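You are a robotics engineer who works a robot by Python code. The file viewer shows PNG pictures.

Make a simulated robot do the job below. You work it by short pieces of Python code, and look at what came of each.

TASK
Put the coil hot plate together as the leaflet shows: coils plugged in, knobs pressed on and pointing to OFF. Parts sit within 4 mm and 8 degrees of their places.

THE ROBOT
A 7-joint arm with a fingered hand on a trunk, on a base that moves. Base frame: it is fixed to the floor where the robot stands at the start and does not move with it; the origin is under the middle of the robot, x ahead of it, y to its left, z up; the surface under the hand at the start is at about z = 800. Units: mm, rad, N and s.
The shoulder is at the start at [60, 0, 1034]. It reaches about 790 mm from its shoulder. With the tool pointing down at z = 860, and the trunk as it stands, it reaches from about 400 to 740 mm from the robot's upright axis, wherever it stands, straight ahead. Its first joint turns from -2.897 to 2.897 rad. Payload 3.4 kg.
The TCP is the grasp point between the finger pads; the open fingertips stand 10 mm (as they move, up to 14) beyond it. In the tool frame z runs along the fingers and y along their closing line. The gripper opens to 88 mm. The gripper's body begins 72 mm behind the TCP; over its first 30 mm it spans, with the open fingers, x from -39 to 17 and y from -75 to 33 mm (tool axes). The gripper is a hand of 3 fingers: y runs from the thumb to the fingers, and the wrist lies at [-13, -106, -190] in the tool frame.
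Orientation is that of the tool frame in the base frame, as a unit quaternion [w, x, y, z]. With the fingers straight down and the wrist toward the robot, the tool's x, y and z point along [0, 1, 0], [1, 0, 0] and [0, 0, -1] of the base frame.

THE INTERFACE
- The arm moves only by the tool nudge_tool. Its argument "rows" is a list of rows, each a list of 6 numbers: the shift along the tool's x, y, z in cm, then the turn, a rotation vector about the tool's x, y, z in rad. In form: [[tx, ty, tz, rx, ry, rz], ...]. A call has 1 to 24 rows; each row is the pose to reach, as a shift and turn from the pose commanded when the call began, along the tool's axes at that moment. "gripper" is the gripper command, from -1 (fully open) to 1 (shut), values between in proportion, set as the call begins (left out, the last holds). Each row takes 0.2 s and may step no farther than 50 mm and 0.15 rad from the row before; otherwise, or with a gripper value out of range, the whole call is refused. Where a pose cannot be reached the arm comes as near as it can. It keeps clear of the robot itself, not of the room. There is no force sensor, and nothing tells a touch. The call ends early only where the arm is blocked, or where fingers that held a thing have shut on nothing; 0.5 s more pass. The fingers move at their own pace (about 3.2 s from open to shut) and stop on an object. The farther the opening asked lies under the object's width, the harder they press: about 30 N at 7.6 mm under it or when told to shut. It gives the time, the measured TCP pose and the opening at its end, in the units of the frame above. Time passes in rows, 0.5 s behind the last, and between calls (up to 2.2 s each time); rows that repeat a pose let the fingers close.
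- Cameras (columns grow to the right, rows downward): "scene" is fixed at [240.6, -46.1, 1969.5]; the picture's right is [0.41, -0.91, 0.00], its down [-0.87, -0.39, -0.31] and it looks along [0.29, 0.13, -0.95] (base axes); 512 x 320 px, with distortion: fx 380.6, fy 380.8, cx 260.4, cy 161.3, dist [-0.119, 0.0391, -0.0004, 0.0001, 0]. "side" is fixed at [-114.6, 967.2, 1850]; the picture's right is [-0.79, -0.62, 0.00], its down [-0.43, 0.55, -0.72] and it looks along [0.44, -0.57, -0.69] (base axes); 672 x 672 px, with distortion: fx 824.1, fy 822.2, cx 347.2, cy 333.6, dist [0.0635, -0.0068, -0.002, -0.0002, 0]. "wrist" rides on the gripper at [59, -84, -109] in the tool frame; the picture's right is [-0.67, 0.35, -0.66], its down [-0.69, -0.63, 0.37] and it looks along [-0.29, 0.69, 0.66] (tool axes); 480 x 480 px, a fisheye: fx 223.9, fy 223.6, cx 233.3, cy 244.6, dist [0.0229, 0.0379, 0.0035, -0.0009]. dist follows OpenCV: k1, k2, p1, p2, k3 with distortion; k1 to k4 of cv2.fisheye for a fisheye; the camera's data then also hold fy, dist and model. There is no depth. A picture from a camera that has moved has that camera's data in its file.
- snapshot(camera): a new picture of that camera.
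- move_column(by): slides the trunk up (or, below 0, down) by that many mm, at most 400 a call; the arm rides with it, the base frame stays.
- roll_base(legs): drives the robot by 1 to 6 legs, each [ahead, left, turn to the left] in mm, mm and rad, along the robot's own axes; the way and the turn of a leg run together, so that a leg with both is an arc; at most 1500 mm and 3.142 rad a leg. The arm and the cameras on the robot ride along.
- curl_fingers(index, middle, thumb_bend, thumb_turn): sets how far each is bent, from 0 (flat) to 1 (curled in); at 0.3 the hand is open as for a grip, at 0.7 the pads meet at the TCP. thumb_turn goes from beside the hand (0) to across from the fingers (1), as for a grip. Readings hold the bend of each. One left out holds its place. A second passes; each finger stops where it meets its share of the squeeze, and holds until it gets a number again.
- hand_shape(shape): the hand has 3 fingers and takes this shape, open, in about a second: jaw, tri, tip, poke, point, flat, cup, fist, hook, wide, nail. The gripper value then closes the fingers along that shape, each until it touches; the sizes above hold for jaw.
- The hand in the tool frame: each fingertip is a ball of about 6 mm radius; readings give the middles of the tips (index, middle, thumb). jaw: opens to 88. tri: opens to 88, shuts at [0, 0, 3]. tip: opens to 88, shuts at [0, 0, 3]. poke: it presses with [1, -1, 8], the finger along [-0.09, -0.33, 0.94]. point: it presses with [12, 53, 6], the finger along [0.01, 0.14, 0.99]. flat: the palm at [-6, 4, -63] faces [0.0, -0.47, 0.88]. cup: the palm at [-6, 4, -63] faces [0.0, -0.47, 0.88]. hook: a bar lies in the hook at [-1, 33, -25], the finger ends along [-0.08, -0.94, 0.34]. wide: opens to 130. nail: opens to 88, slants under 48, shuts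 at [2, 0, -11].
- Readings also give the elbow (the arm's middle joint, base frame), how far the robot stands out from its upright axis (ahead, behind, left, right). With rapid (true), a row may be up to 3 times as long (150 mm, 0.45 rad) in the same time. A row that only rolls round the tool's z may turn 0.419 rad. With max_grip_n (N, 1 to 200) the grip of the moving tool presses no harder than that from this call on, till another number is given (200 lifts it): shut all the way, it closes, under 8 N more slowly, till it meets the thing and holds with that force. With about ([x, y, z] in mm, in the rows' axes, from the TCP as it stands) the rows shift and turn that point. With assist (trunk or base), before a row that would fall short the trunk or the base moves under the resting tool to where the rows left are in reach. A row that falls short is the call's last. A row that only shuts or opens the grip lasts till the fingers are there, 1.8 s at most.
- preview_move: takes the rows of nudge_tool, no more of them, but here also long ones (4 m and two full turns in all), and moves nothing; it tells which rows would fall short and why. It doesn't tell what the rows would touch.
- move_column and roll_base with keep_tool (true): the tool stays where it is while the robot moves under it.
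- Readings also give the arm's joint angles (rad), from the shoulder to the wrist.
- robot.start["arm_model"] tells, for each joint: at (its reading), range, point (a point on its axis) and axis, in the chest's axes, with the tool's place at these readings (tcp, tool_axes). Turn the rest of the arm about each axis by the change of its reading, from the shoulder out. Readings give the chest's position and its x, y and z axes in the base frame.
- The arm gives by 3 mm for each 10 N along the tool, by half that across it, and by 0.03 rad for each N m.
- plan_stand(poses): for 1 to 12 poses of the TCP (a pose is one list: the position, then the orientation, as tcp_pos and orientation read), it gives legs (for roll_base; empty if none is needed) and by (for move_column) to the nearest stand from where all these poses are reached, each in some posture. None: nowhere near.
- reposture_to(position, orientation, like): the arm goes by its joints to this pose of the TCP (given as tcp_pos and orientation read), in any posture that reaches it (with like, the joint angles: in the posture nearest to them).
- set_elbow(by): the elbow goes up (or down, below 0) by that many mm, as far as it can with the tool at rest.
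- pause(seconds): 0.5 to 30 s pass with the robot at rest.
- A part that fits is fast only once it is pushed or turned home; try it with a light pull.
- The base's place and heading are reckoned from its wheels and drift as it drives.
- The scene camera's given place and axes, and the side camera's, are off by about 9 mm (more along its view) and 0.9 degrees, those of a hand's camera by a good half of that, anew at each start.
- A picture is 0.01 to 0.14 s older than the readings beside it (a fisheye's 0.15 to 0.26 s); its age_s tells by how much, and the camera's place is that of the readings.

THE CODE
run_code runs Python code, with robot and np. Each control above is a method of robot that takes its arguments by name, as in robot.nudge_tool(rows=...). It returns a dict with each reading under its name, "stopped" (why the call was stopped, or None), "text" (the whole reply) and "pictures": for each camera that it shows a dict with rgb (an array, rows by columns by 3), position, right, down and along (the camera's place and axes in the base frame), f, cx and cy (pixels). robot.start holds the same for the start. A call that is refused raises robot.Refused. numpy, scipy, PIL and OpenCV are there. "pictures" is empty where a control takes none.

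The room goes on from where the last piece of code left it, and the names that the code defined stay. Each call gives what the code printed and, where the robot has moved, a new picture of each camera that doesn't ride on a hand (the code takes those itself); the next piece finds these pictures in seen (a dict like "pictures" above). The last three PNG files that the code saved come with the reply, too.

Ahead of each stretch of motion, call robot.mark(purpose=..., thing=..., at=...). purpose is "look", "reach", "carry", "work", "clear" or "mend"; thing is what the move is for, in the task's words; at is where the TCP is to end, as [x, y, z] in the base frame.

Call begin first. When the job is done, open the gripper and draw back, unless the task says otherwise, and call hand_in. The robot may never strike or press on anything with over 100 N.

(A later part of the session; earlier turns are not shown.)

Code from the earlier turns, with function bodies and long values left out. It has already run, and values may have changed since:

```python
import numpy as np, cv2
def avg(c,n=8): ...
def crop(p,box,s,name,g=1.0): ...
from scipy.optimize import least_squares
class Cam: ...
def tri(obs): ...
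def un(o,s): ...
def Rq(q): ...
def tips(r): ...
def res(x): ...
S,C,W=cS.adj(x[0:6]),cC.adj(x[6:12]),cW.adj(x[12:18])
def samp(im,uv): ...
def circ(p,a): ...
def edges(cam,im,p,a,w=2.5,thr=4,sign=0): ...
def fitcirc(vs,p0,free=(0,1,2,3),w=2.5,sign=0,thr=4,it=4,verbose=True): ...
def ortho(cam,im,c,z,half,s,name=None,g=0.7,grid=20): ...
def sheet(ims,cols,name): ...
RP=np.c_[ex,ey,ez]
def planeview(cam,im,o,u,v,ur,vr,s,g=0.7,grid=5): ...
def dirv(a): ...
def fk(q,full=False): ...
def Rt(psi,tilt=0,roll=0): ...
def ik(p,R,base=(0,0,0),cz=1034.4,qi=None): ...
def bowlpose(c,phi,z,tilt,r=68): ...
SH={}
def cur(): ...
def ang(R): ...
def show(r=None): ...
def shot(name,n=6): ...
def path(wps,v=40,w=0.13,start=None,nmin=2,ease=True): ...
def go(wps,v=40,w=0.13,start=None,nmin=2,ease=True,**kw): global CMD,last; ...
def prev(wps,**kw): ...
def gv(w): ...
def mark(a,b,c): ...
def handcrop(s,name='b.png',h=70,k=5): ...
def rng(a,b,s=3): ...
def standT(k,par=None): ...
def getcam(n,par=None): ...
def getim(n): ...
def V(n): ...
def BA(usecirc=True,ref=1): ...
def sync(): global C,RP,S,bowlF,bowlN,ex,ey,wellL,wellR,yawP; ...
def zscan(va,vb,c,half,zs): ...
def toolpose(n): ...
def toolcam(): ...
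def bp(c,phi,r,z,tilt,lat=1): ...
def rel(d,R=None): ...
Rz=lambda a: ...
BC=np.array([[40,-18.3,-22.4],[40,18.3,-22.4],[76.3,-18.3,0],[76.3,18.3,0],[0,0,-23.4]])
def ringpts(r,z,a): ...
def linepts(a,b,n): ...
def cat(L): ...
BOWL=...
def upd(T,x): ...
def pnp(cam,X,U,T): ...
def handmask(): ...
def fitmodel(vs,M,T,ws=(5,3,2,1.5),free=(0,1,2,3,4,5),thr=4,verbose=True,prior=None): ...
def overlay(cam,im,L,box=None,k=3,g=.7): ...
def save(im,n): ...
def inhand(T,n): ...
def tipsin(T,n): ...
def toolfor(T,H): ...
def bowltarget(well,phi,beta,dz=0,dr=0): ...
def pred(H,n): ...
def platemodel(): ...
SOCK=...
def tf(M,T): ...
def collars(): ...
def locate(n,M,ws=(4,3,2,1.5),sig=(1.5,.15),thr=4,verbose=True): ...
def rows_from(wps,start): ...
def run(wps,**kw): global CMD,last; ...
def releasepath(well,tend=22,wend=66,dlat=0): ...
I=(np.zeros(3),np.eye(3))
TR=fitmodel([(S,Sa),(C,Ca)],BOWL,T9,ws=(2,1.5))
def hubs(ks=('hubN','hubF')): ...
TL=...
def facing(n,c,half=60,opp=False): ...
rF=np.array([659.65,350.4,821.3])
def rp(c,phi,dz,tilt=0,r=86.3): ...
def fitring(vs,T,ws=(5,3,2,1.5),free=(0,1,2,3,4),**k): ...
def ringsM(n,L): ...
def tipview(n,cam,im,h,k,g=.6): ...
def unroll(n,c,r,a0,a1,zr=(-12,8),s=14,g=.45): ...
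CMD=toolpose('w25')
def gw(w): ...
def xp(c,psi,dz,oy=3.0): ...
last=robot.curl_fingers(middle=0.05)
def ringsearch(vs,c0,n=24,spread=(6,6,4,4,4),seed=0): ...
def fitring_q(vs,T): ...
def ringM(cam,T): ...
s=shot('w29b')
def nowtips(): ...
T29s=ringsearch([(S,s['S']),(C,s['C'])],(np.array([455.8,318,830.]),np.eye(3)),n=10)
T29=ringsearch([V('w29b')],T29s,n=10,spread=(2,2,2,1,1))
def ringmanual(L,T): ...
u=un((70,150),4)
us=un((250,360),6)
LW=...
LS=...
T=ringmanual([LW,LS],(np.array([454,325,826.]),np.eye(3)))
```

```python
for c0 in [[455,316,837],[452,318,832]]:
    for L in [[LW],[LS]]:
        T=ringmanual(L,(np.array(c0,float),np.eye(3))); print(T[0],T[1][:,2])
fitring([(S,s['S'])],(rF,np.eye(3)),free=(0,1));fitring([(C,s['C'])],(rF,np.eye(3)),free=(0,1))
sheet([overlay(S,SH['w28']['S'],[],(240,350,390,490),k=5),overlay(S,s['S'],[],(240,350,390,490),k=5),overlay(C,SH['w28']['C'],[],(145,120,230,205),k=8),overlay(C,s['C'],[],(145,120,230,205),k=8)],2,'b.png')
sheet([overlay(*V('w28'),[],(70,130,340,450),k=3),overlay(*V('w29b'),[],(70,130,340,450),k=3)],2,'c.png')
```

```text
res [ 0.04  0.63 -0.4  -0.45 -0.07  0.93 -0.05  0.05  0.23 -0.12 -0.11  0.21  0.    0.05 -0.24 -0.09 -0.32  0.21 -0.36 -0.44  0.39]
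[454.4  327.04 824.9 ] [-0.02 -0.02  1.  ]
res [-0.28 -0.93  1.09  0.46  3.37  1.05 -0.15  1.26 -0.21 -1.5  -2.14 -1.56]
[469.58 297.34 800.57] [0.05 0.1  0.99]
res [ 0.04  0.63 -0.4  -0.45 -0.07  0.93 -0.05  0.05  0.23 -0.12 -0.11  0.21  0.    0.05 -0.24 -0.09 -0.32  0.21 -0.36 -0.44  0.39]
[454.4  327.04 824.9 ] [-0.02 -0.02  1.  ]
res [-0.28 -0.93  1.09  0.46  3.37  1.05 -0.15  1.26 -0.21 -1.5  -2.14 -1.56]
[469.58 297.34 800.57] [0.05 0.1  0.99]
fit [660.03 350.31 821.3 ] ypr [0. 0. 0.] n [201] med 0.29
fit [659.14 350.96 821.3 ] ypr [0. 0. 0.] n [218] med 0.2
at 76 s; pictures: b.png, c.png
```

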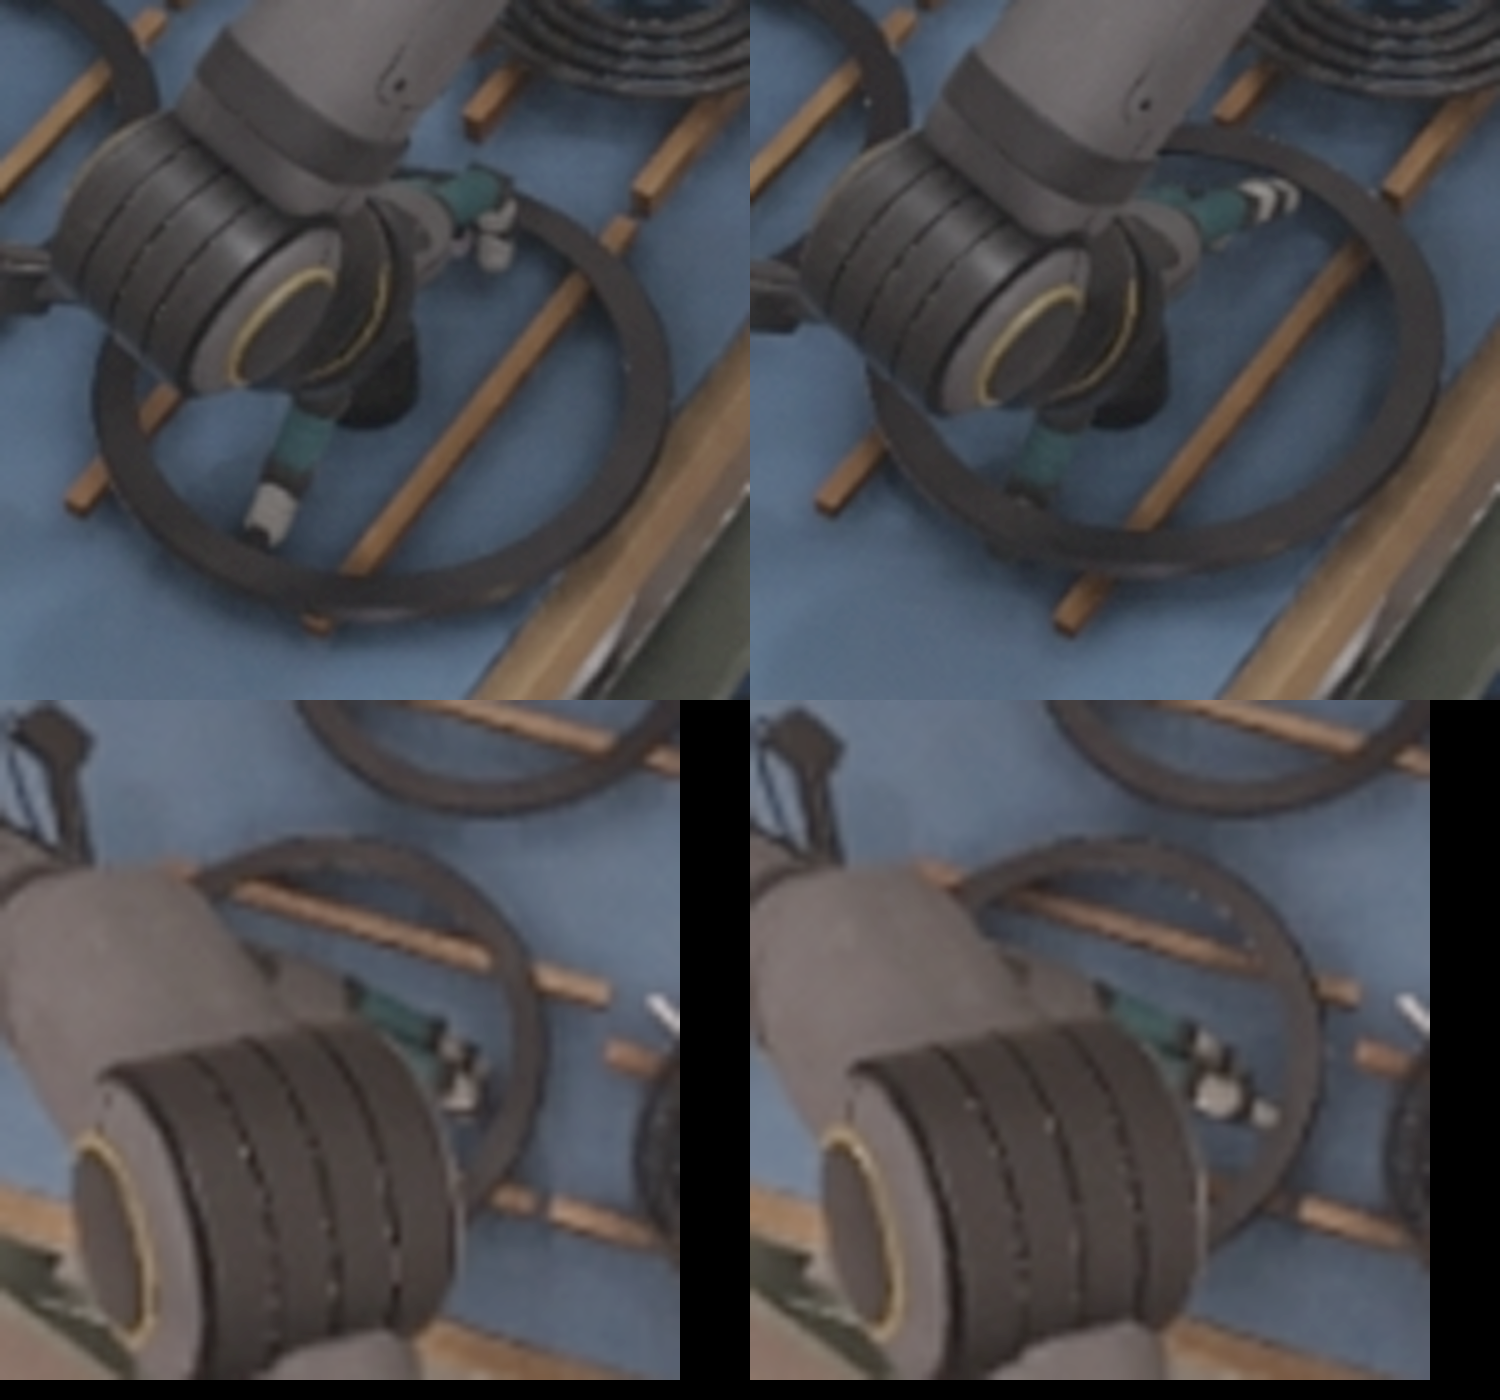

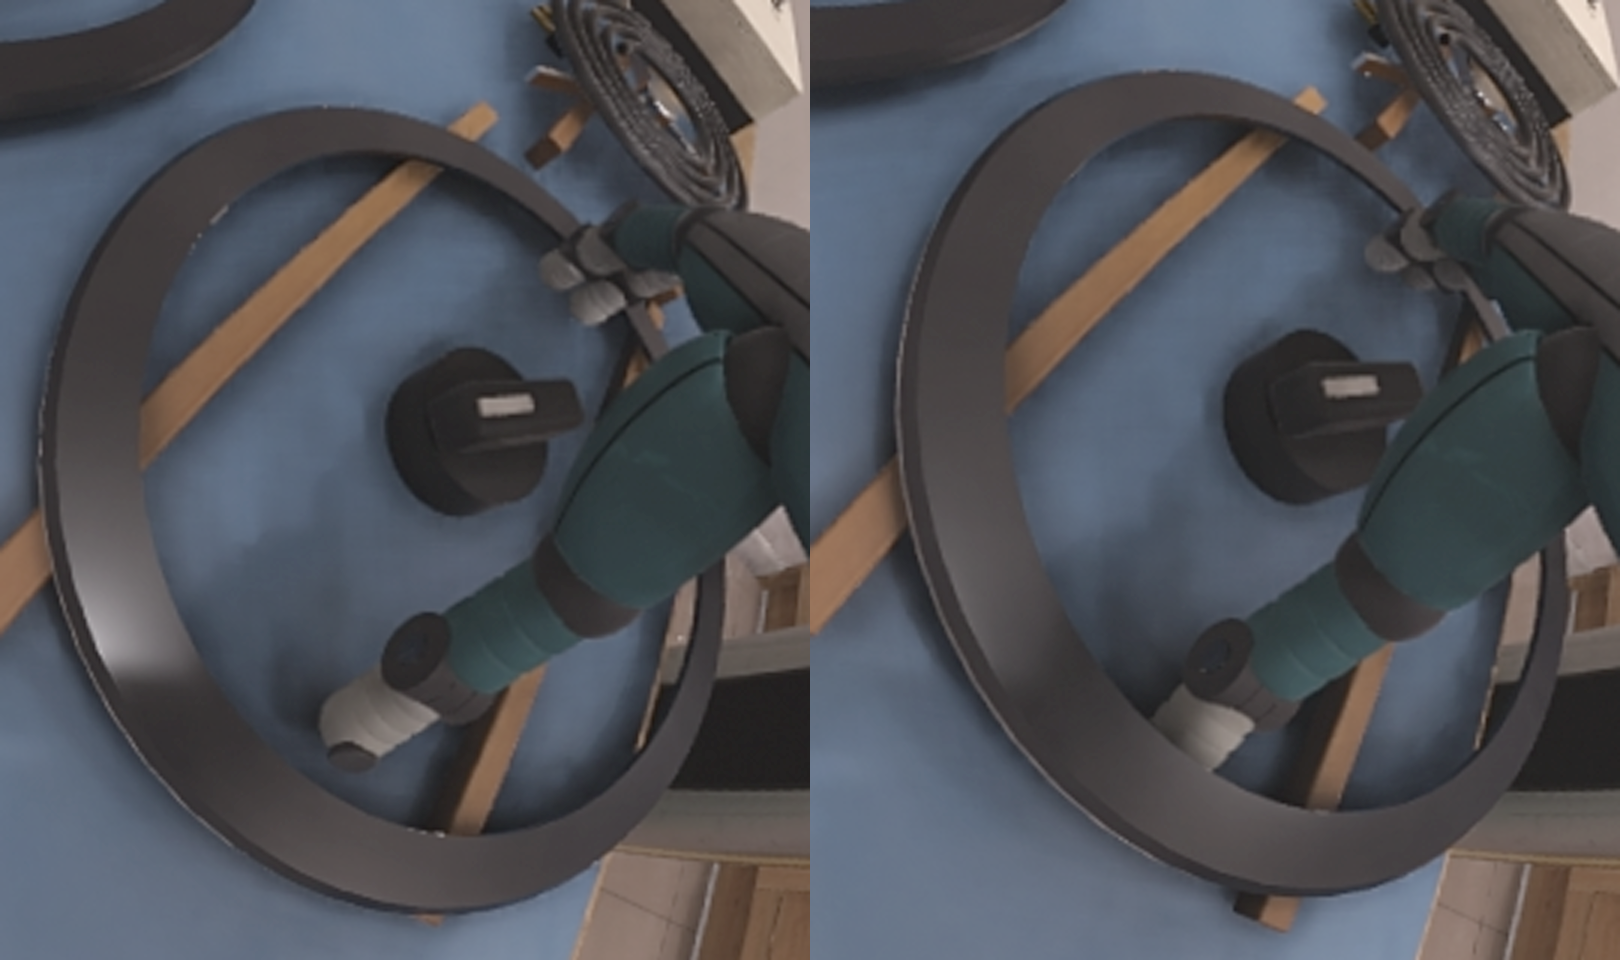

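```python
print(SH['w29b']['p']['age_s'])
last=robot.pause(seconds=0.5); show()
s=shot('w30'); locate('w30',ringsM('w30',[rF]))
T30s=ringsearch([(S,s['S']),(C,s['C'])],(np.array([455.8,318,832.]),np.eye(3)),n=10)
T30=ringsearch([V('w30')],T30s,n=14,spread=(2,2,2,1,1)); print(tipsin(T30,'w30'),inhand(T30,'w30')[0])
sheet([overlay(*V('w30'),[(ringM(getcam('w30'),T30),T30)],(70,130,340,450),k=3),overlay(S,s['S'],[(ringM(S,T30s),T30s)],(250,360,390,480),k=6)],2,'a.png')
```

```text
0.217
t 76.5 tcp [457.6 334.5 802.7] ang [-79.9   -1.06   0.25] w 125.9 stop None
  q [-0.23  0.86  0.66  1.7  -0.94  1.45  2.84] tips [[4.9, 70.8, -12.3], [-9.6, 83.8, -9.7], [-0.3, -70.9, -12.2]] bend [0.13 0.06 0.   1.  ] chest [  91.7  105.2 1034.6]
loc w30 [-0.92 -1.58  0.15 -0.09 -0.03 -0.1 ] n 88 med 0.13 tcp [459.59 333.79 803.01] [-79.99  -1.06   0.14]
fit [455.4  324.92 824.01] ypr [ 0.04 -0.17  1.41] n [179, 148] med 0.32
fit [455.41 324.03 825.9 ] ypr [ 0.04 -0.28  1.18] n [154] med 0.19
[[ 62.75 -70.3   -8.16]
 [ 75.04 -83.01 -10.17]
 [ 79.93  96.12 -13.6 ]] [ -5.75   9.3  -22.73]
at 76 s; pictures: scene, side, a.png
```

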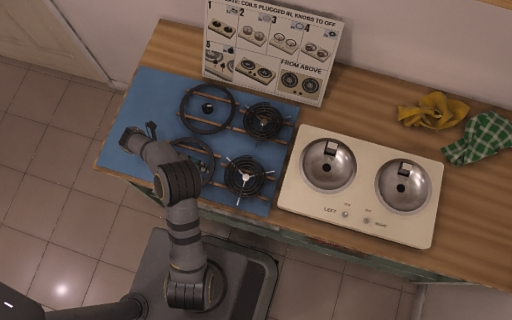

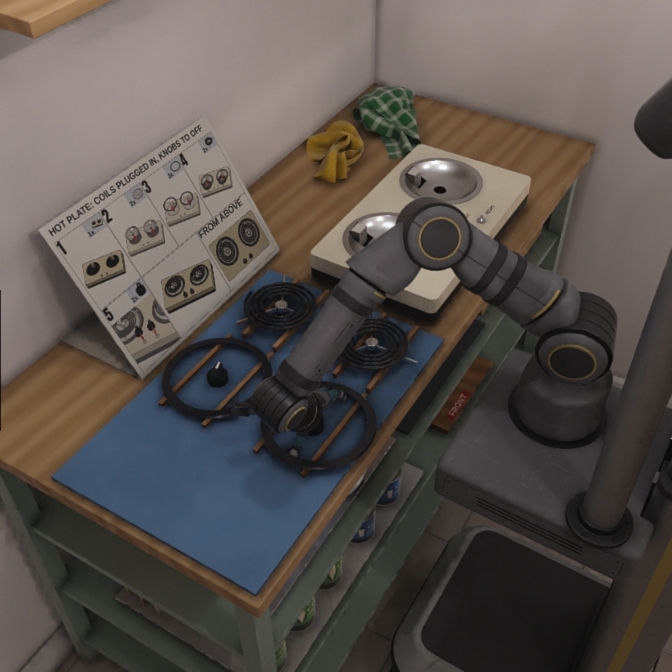

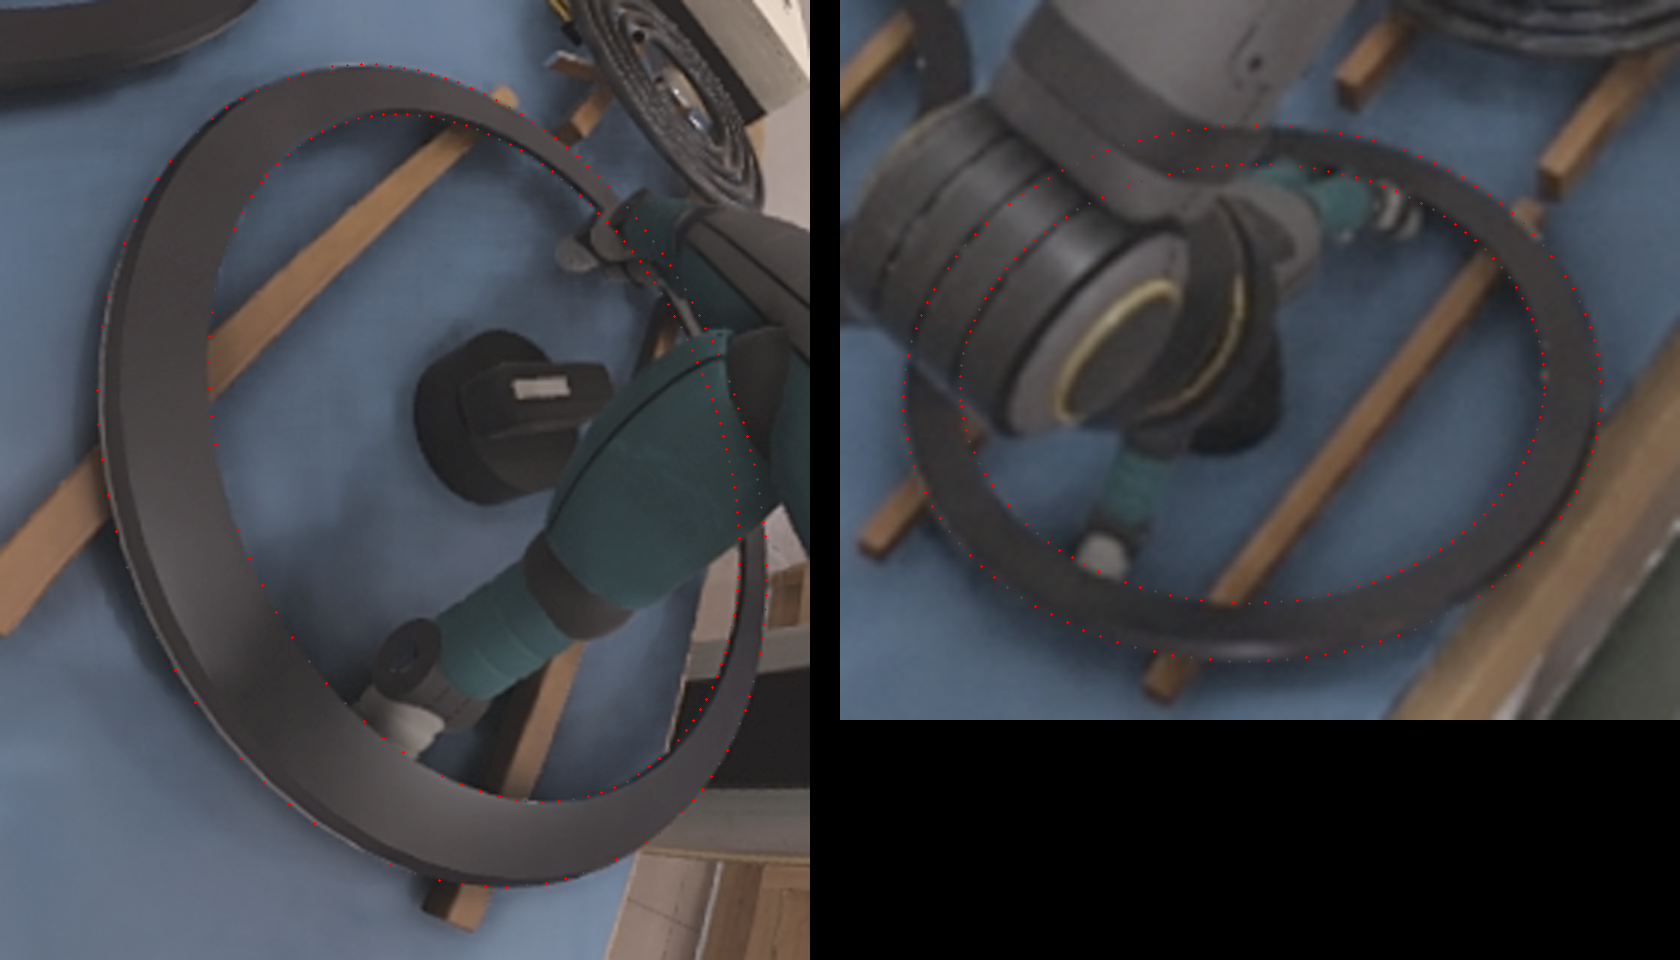

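```python
def go(wps,v=40,w=0.13,start=None,nmin=2,ease=True,hold=1,**kw):
    global last,CMD
    rows=[[float(a) for a in r] for r in path(wps,v,w,start or CMD,nmin,ease)]; rows+=[rows[-1]]*hold
    assert len(rows)<=24,len(rows)
    last=robot.nudge_tool(rows=rows,**kw); CMD=(np.array(wps[-1][0],float),wps[-1][1]); show()
    if last['stopped']: CMD=cur(); raise RuntimeError(last['stopped'])
mark('carry','trim ring',xp(wellR[:3]+[0,0,15],-40,0,9)[0])
go([rel([0,0,22])],v=6)
s=shot('w31')
T31s=ringsearch([(S,s['S']),(C,s['C'])],(T30s[0]+[0,0,21],T30s[1]),n=14)
T31=ringsearch([V('w31')],T31s,n=14,spread=(2,2,2,1,1)); print(tipsin(T31,'w31'),inhand(T31,'w31')[0])
sheet([overlay(*V('w31'),[(ringM(getcam('w31'),T31),T31)],(70,130,340,450),k=3),overlay(S,s['S'],[(ringM(S,T31s),T31s)],(250,350,390,480),k=6)],2,'a.png')
```

```text
t 78.3 tcp [456.5 335.2 823.8] ang [-79.9   -1.06   0.25] w 125.8 stop None
  q [-0.22  0.81  0.68  1.72 -0.91  1.48  2.81] tips [[4.9, 70.8, -12.3], [-9.8, 83.5, -11.0], [-0.3, -70.9, -12.2]] bend [0.13 0.04 0.   1.  ] chest [  91.6  105.3 1034.6]
fit [453.73 324.84 846.39] ypr [ 0.   -0.77  1.32] n [182, 133] med 0.21
fit [452.44 323.58 848.91] ypr [ 0.01 -0.05  0.65] n [153] med 0.22
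[[ 61.76 -69.55  -9.31]
 [ 73.55 -82.73 -10.2 ]
 [ 81.11  95.78 -13.88]] [ -6.29  10.39 -23.52]
at 79 s; pictures: scene, side, a.png
```

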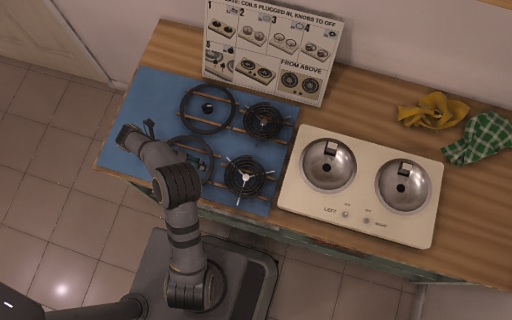

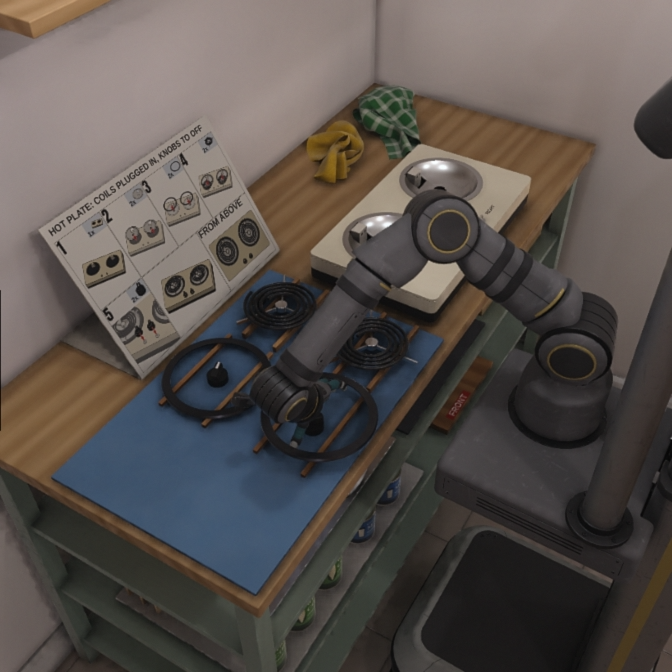

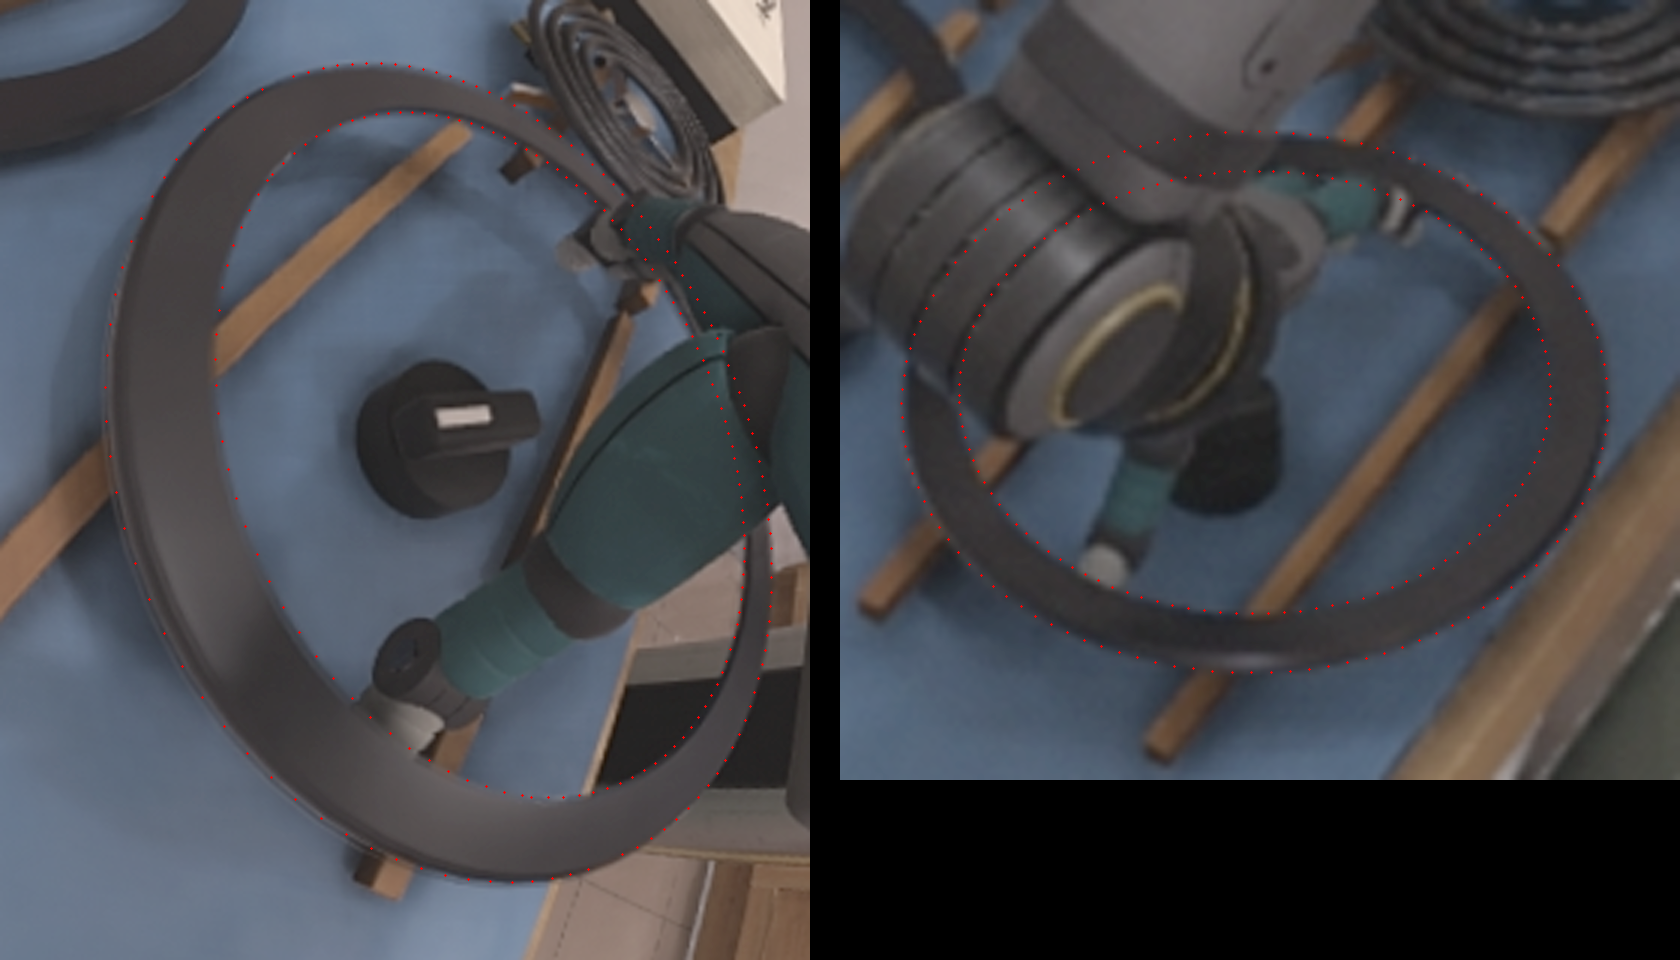

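```python
ims=[]
for i in range(12):
    im=robot.snapshot(camera='side')['pictures']['side']['rgb']; print(nowtips()[1],end=' ')
    T=fitring([(S,im)],T31s,ws=(3,2,1.5),free=(0,1)); ims.append(overlay(S,im,[],(315,365,365,405),k=6))
sheet(ims,4,'a.png')
```

```text
[462. 253. 837.] fit [453.67 324.84 846.39] ypr [ 0.   -0.77  1.32] n [182] med 0.21
[462. 253. 837.] fit [453.74 324.83 846.39] ypr [ 0.   -0.77  1.32] n [182] med 0.21
[462. 253. 837.] fit [453.64 324.83 846.39] ypr [ 0.   -0.77  1.32] n [184] med 0.22
[462. 253. 837.] fit [453.71 324.87 846.39] ypr [ 0.   -0.77  1.32] n [187] med 0.21
[462. 253. 837.] fit [453.7  324.84 846.39] ypr [ 0.   -0.77  1.32] n [182] med 0.2
[462. 253. 837.] fit [453.73 324.86 846.39] ypr [ 0.   -0.77  1.32] n [186] med 0.3
[462. 253. 837.] fit [453.65 324.81 846.39] ypr [ 0.   -0.77  1.32] n [181] med 0.2
[462. 253. 837.] fit [453.67 324.85 846.39] ypr [ 0.   -0.77  1.32] n [188] med 0.21
[462. 253. 837.] fit [453.65 324.86 846.39] ypr [ 0.   -0.77  1.32] n [187] med 0.29
[462. 253. 837.] fit [453.69 324.84 846.39] ypr [ 0.   -0.77  1.32] n [184] med 0.3
[462. 253. 837.] fit [453.69 324.85 846.39] ypr [ 0.   -0.77  1.32] n [185] med 0.3
[462. 253. 837.] fit [453.68 324.84 846.39] ypr [ 0.   -0.77  1.32] n [186] med 0.21
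at 79 s; pictures: scene, side, a.png
```

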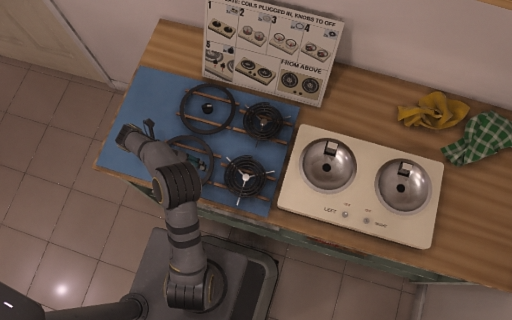

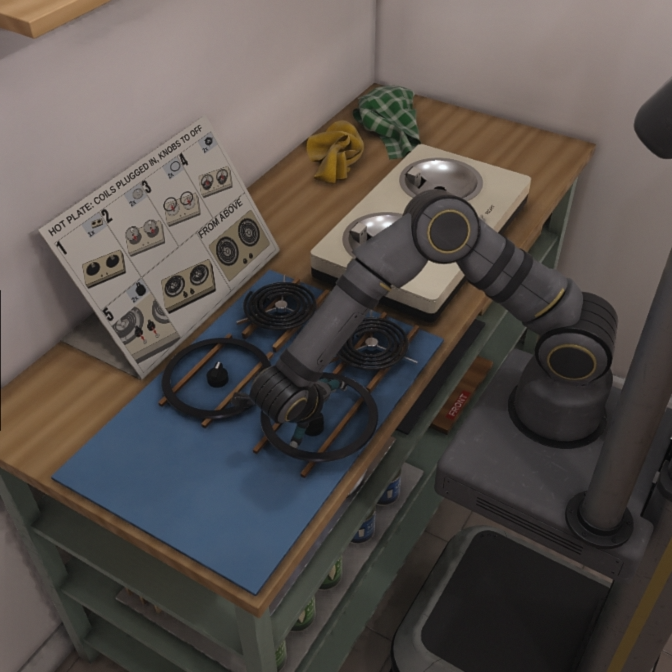

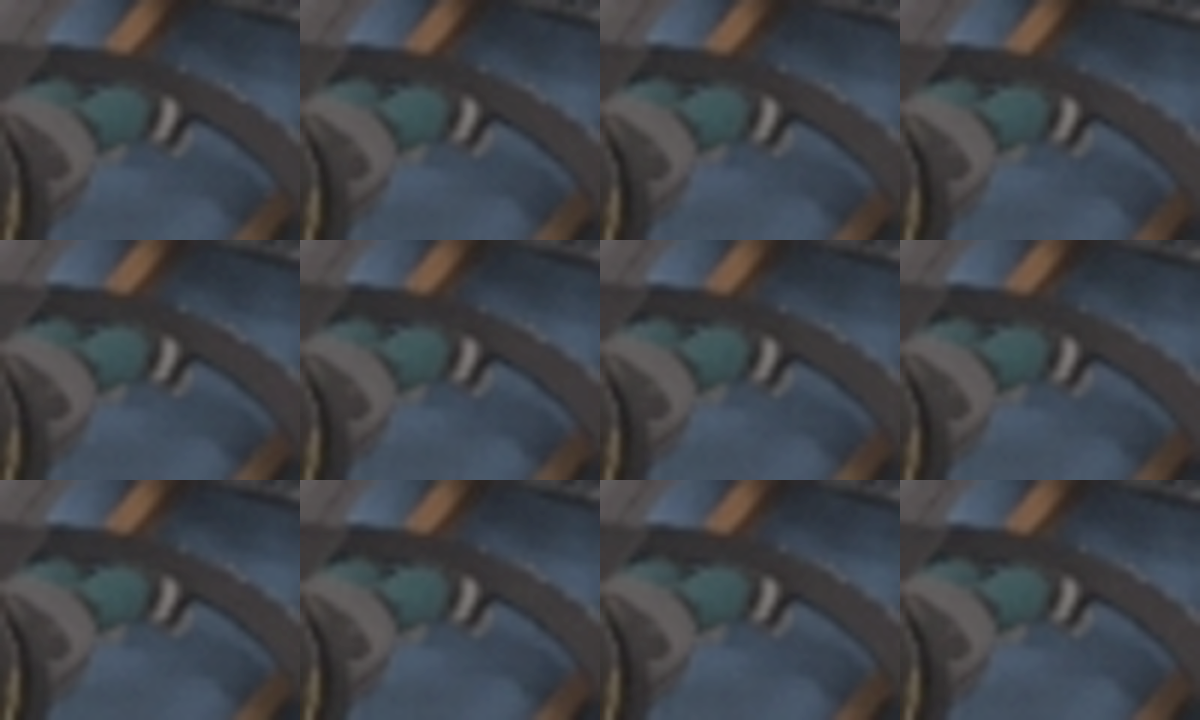

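```python
CMD=cur(); HR=np.array([-5.5,9.8,-22.8])
def ringtool(c,psi,z,tilt=0): R=Rt(psi,tilt); return np.array([c[0],c[1],z])-R@HR,R
tg=ringtool(wellR,-38,910)
wps=[([462,322,878],Rt(-79,-.5)),([540,60,897],Rt(-60,0)),tg]
t=robot.preview_move(rows=rows_from(wps+[ringtool(wellR,-38,880)],CMD))['text']; print(t,len(path(wps,34,start=CMD)))
go([rel([1,-3,28]),([462,318,872],Rt(-79,-.5))],v=10,hold=0)
s=shot('w32',2)
T32s=ringsearch([(S,s['S']),(C,s['C'])],(CMD[0]+CMD[1]@HR,T30s[1]),n=8)
save(overlay(*V('w32'),[],(70,130,340,450),k=3),'a.png')
```

```text
every row is in reach
fingertips at the last pose, as now bent (base frame): [[699.0, -343.0, 870.0], [700.0, -361.0, 869.0], [585.0, -260.0, 871.0]] 22
t 80.5 tcp [461.  317.7 873. ] ang [-79.45  -0.58   0.06] w 125.8 stop None
  q [-0.13  0.66  0.74  1.77 -0.86  1.51  2.72] tips [[4.9, 70.8, -12.3], [-8.6, 83.1, -10.7], [-0.3, -70.9, -12.2]] bend [0.13 0.05 0.   1.  ] chest [  91.6  105.1 1034.9]
fit [458.26 307.92 894.68] ypr [0.01 0.01 1.35] n [162, 154] med 0.22
at 81 s; pictures: scene, side, a.png
```

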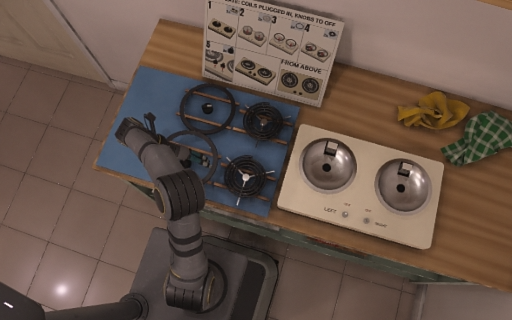

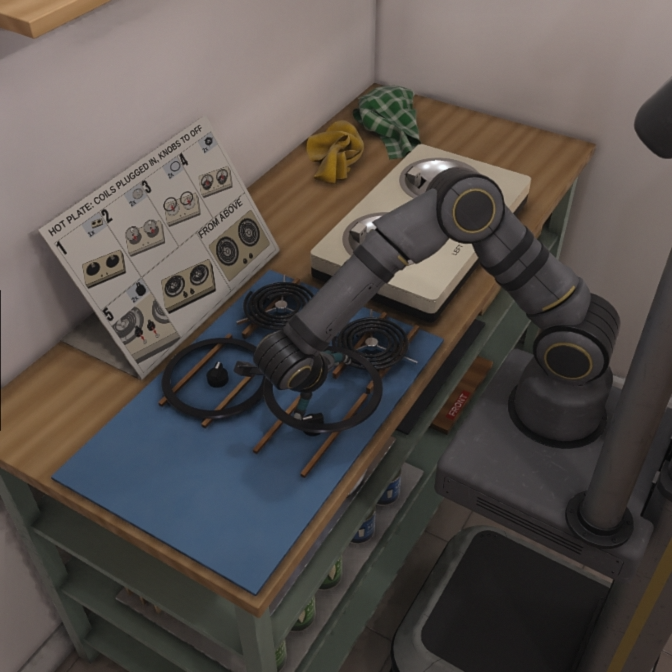

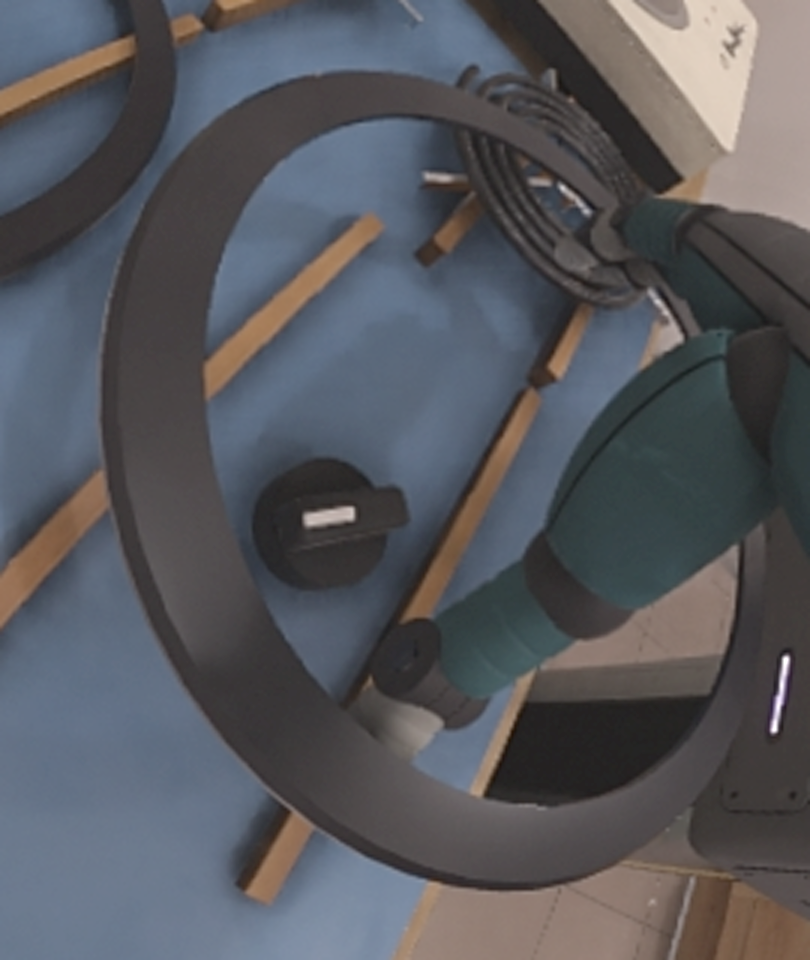

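```python
go([([540,70,897],Rt(-62,0)),([610,-200,897],Rt(-45,0)),tg],v=34,hold=1)
s=shot('w33',3); handcrop(s,h=70,k=5)
T33s=ringsearch([(S,s['S']),(C,s['C'])],(cur()[0]+CMD[1]@HR,np.eye(3)),n=10)
T33=ringsearch([V('w33')],T33s,n=10,spread=(2,2,2,1,1)); print(tipsin(T33,'w33'),inhand(T33,'w33')[0],wellR)
save(overlay(*V('w33'),[(ringM(getcam('w33'),T33),T33),(BOWL,TR),(collars(),I),(BOWL,TL)],(0,100,400,480),k=3),'a.png')
```

```text
t 86.0 tcp [ 639.5 -301.9  886.8] ang [-38.05  -0.    -0.26] w 125.8 stop None
  q [ 1.19  1.06  0.7   0.98 -0.81  0.66  0.3 ] tips [[4.9, 70.8, -12.3], [-8.6, 83.1, -10.7], [-0.3, -70.9, -12.2]] bend [0.13 0.05 0.   1.  ] chest [  91.3  104.7 1032.6]
origin [372 100] scale 5
origin [359 141] scale 8.13953488372093
fit [ 645.03 -313.82  908.64] ypr [0.03 1.98 0.89] n [214, 194] med 0.11
fit [ 642.85 -313.2   909.77] ypr [0.02 2.22 1.11] n [185] med 0.17
[[ 63.87 -27.76  -6.68]
 [ 75.23 -39.63  -7.81]
 [ 78.98 137.45 -12.65]] [ -6.48   8.29 -21.6 ] [ 646.93 -313.21  870.62   79.8 ]
at 86 s; pictures: scene, side, b.png, a.png
```

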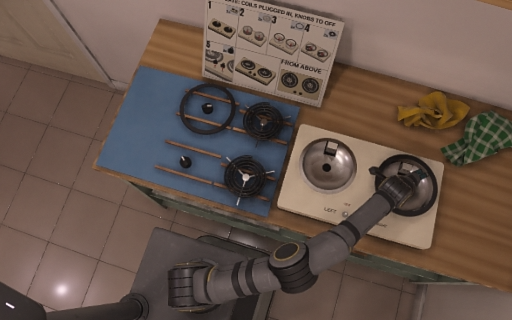

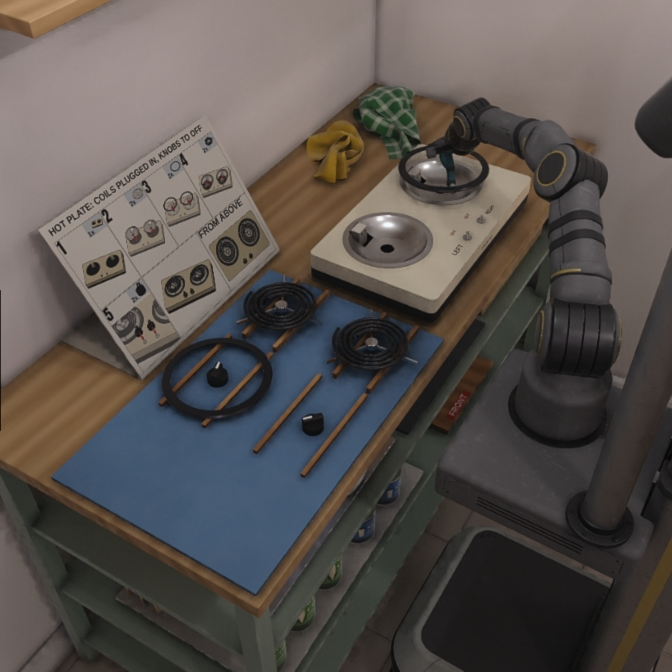

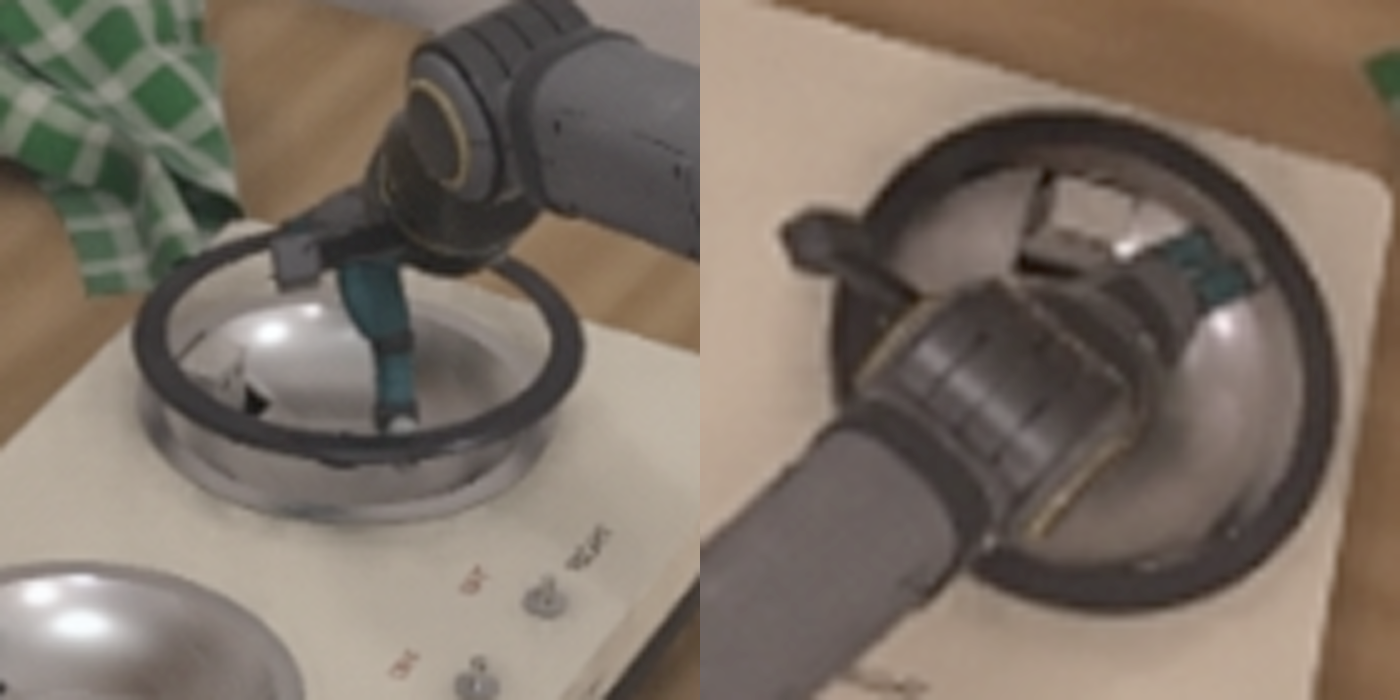

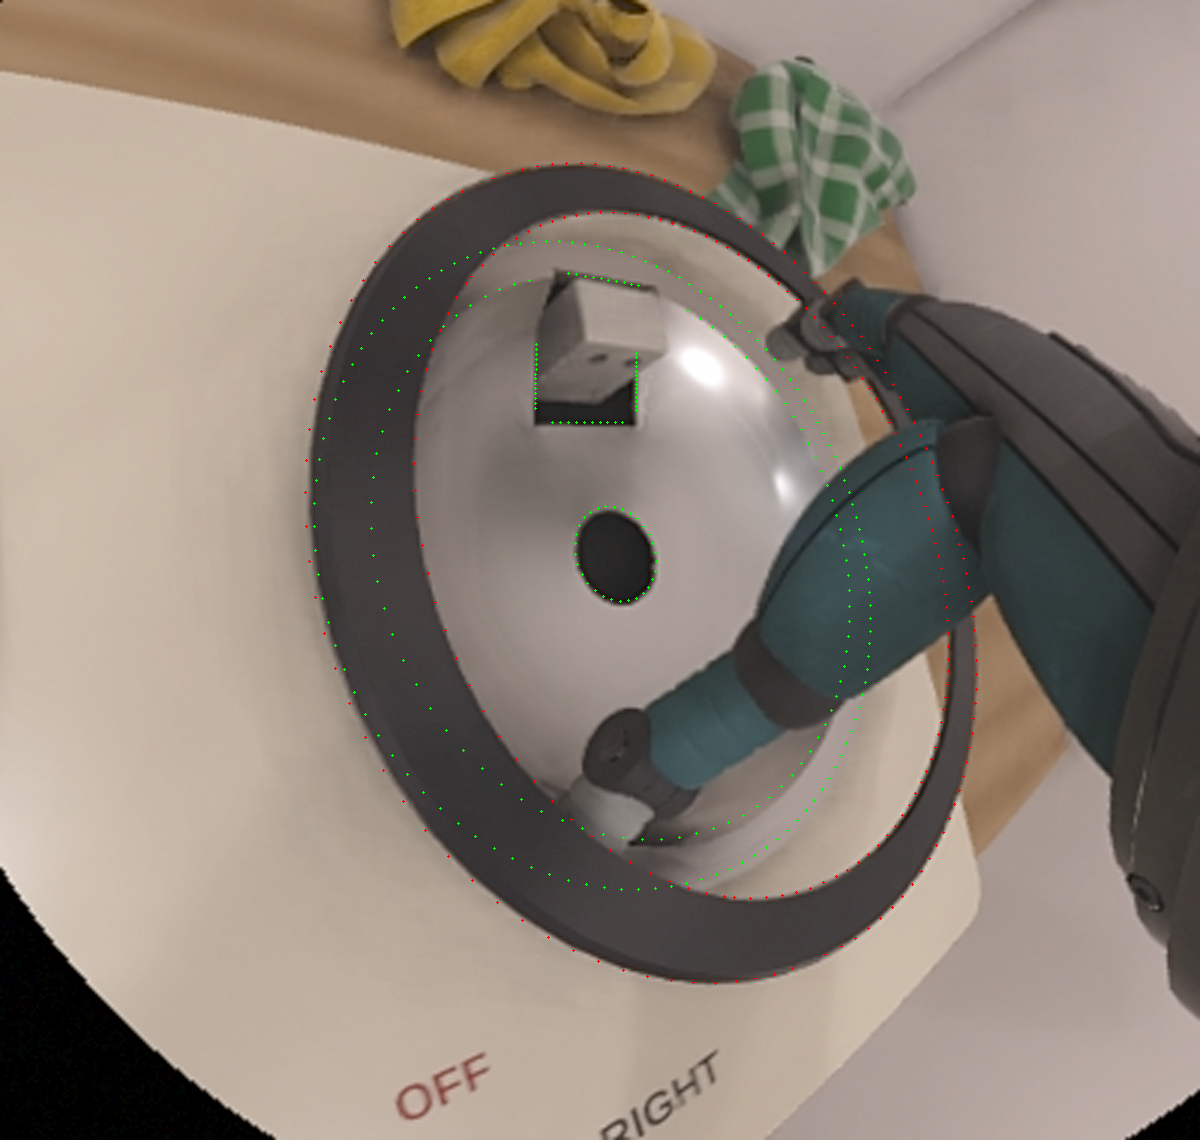

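```python
mark('carry','trim ring',CMD[0]+[4.3,-1.4,-19])
go([rel([3.5,-1.2,-10]),rel([4.3,-1.4,-18.5])],v=6,hold=1)
s=shot('w34',3)
T34s=ringsearch([(S,s['S']),(C,s['C'])],(T33s[0]+[4.3,-1.4,-18.5],T33s[1]),n=6,spread=(2,2,2,1,1))
HOLE=cat([ringpts(14,-23.4,rng(0,360,12)),linepts(BC[0],BC[1],10)]+[linepts([40,y,-22.4],[52,y,-17.7],8) for y in (-18.3,18.3)])
TR=(np.array([648.4,-314.85,871.9]),Rz(9.2))
locate('w34',cat([tf(HOLE,TR),tf(SOCK,(wellR[:3],RP))]))
T34=ringsearch([V('w34')],T34s,n=6,spread=(2,2,2,1,1)); print(tipsin(TR,'w34'),inhand(T34,'w34')[0])
save(overlay(*V('w34'),[(ringM(getcam('w34'),T34),T34),(BOWL,TR)],(80,140,340,440),k=3),'a.png')
```

```text
t 87.1 tcp [ 644.6 -304.   869. ] ang [-37.9    0.05  -0.36] w 125.8 stop None
  q [ 1.16  1.11  0.68  0.94 -0.82  0.64  0.29] tips [[4.9, 70.8, -12.3], [-8.6, 83.1, -10.7], [-0.3, -70.9, -12.2]] bend [0.13 0.05 0.   1.  ] chest [  91.4  104.7 1032.6]
fit [ 650.01 -316.74  889.63] ypr [0.03 2.23 0.87] n [195, 182] med 0.19
loc w34 [ 2.46 -2.03 -0.55  0.06  0.04  0.05] n 71 med 0.22 tcp [ 646.61 -305.83  871.57] [-37.87   0.04  -0.3 ]
fit [ 649.17 -316.1   893.11] ypr [0.04 2.11 1.07] n [183] med 0.17
[[ 64.79 -37.31  11.89]
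 [ 76.2  -48.97  10.35]
 [ 78.06 128.68  11.92]] [ -6.65   8.32 -21.52]
at 87 s; pictures: scene, side, a.png
```

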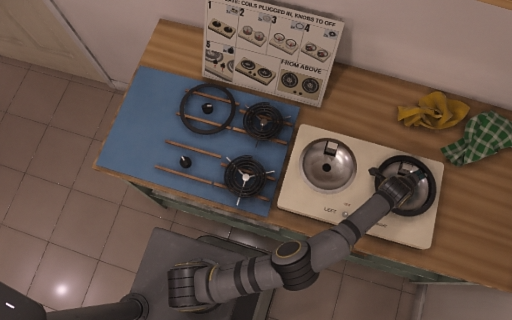

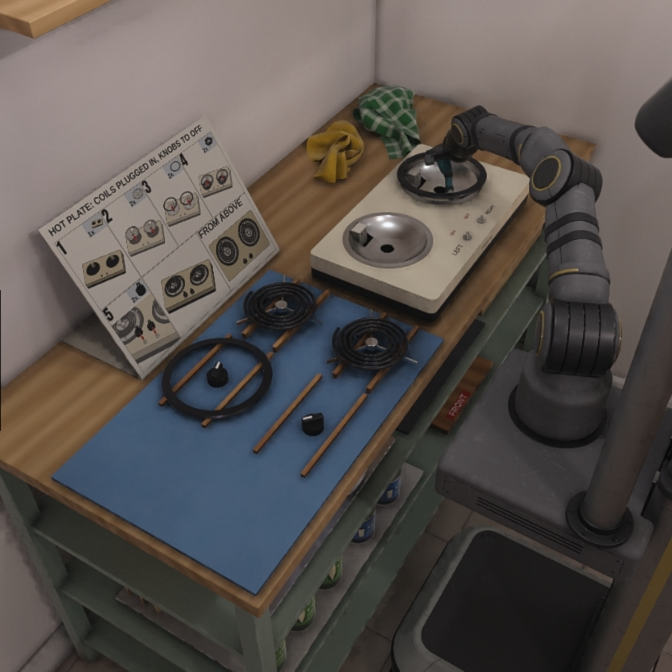

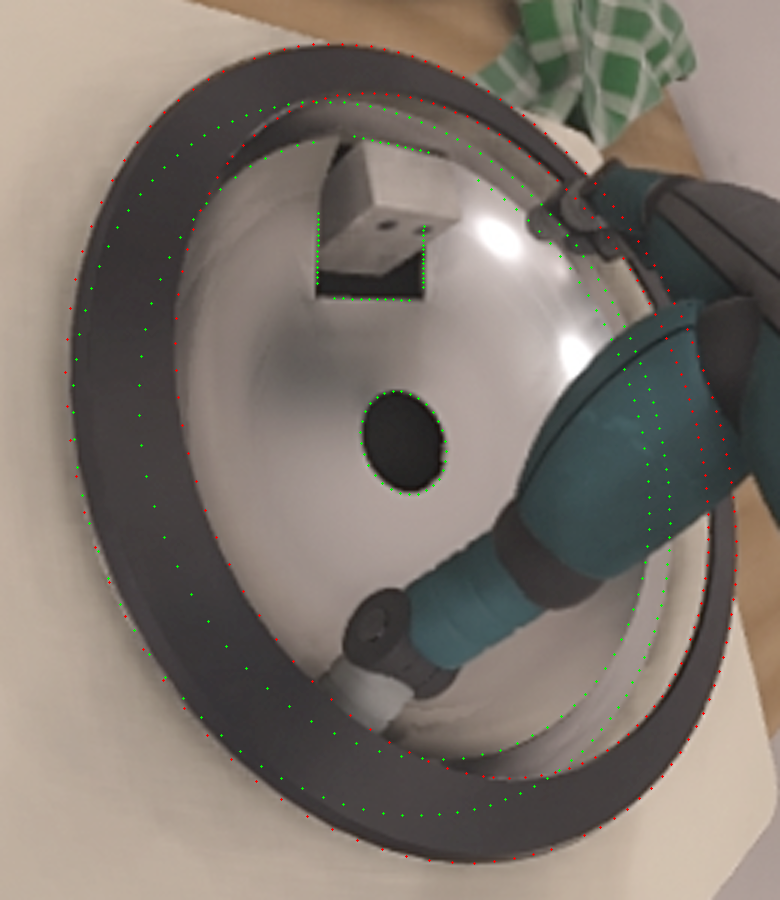

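```python
mark('clear','trim ring',CMD[0]+[0,0,-2])
go([rel([-0.3,0.4,-2])],hold=3,gripper=gw(116))
s=shot('w35',4)
Sa=avg('side',4)['rgb'];Ca=avg('scene',4)['rgb']
T35s=ringsearch([(S,Sa),(C,Ca)],(np.array([648,-314,875.5]),np.eye(3)),n=10,spread=(4,4,1,1,1))
locate('w35',cat([tf(HOLE,TR),tf(SOCK,(wellR[:3],RP))]))
T35=ringsearch([V('w35')],T35s,n=6,spread=(2,2,2,1,1)); print(tipsin(TR,'w35'))
print((T35s[0]-wellR[:3])@RP,(T35[0]-wellR[:3])@RP)
sheet([overlay(*V('w35'),[(ringM(getcam('w35'),T35),T35),(BOWL,TR)],(80,140,340,440),k=3),overlay(S,Sa,[],(390,145,495,215),k=8)],2,'a.png')
```

```text
t 88.9 tcp [ 643.3 -303.4  867.2] ang [-37.9    0.35  -0.46] w 116.0 stop None
  q [ 1.16  1.11  0.68  0.94 -0.82  0.64  0.29] tips [[4.6, 63.8, -5.9], [-8.7, 64.4, -5.1], [0.0, -63.4, -5.4]] bend [0.19 0.21 0.   1.  ] chest [  91.3  104.7 1032.6]
0.6026829206061276
0.6040534833585678
fit [ 641.91 -310.82  876.25] ypr [ 0.   -1.12 -0.28] n [217, 205] med 0.11
loc w35 [ 0.29 -0.07 -1.13  0.03  0.04  0.05] n 73 med 0.31 tcp [ 644.55 -304.39  869.73] [-37.82   0.18  -0.31]
fit [ 640.26 -309.36  878.51] ypr [ 0.   -1.19 -0.34] n [169] med 0.16
[[ 55.37 -36.05   3.51]
 [ 55.02 -49.9    2.78]
 [ 73.08 128.33   3.43]]
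[-4.68  3.01  5.64] [-6.13  4.66  7.89]
at 89 s; pictures: scene, side, a.png
```

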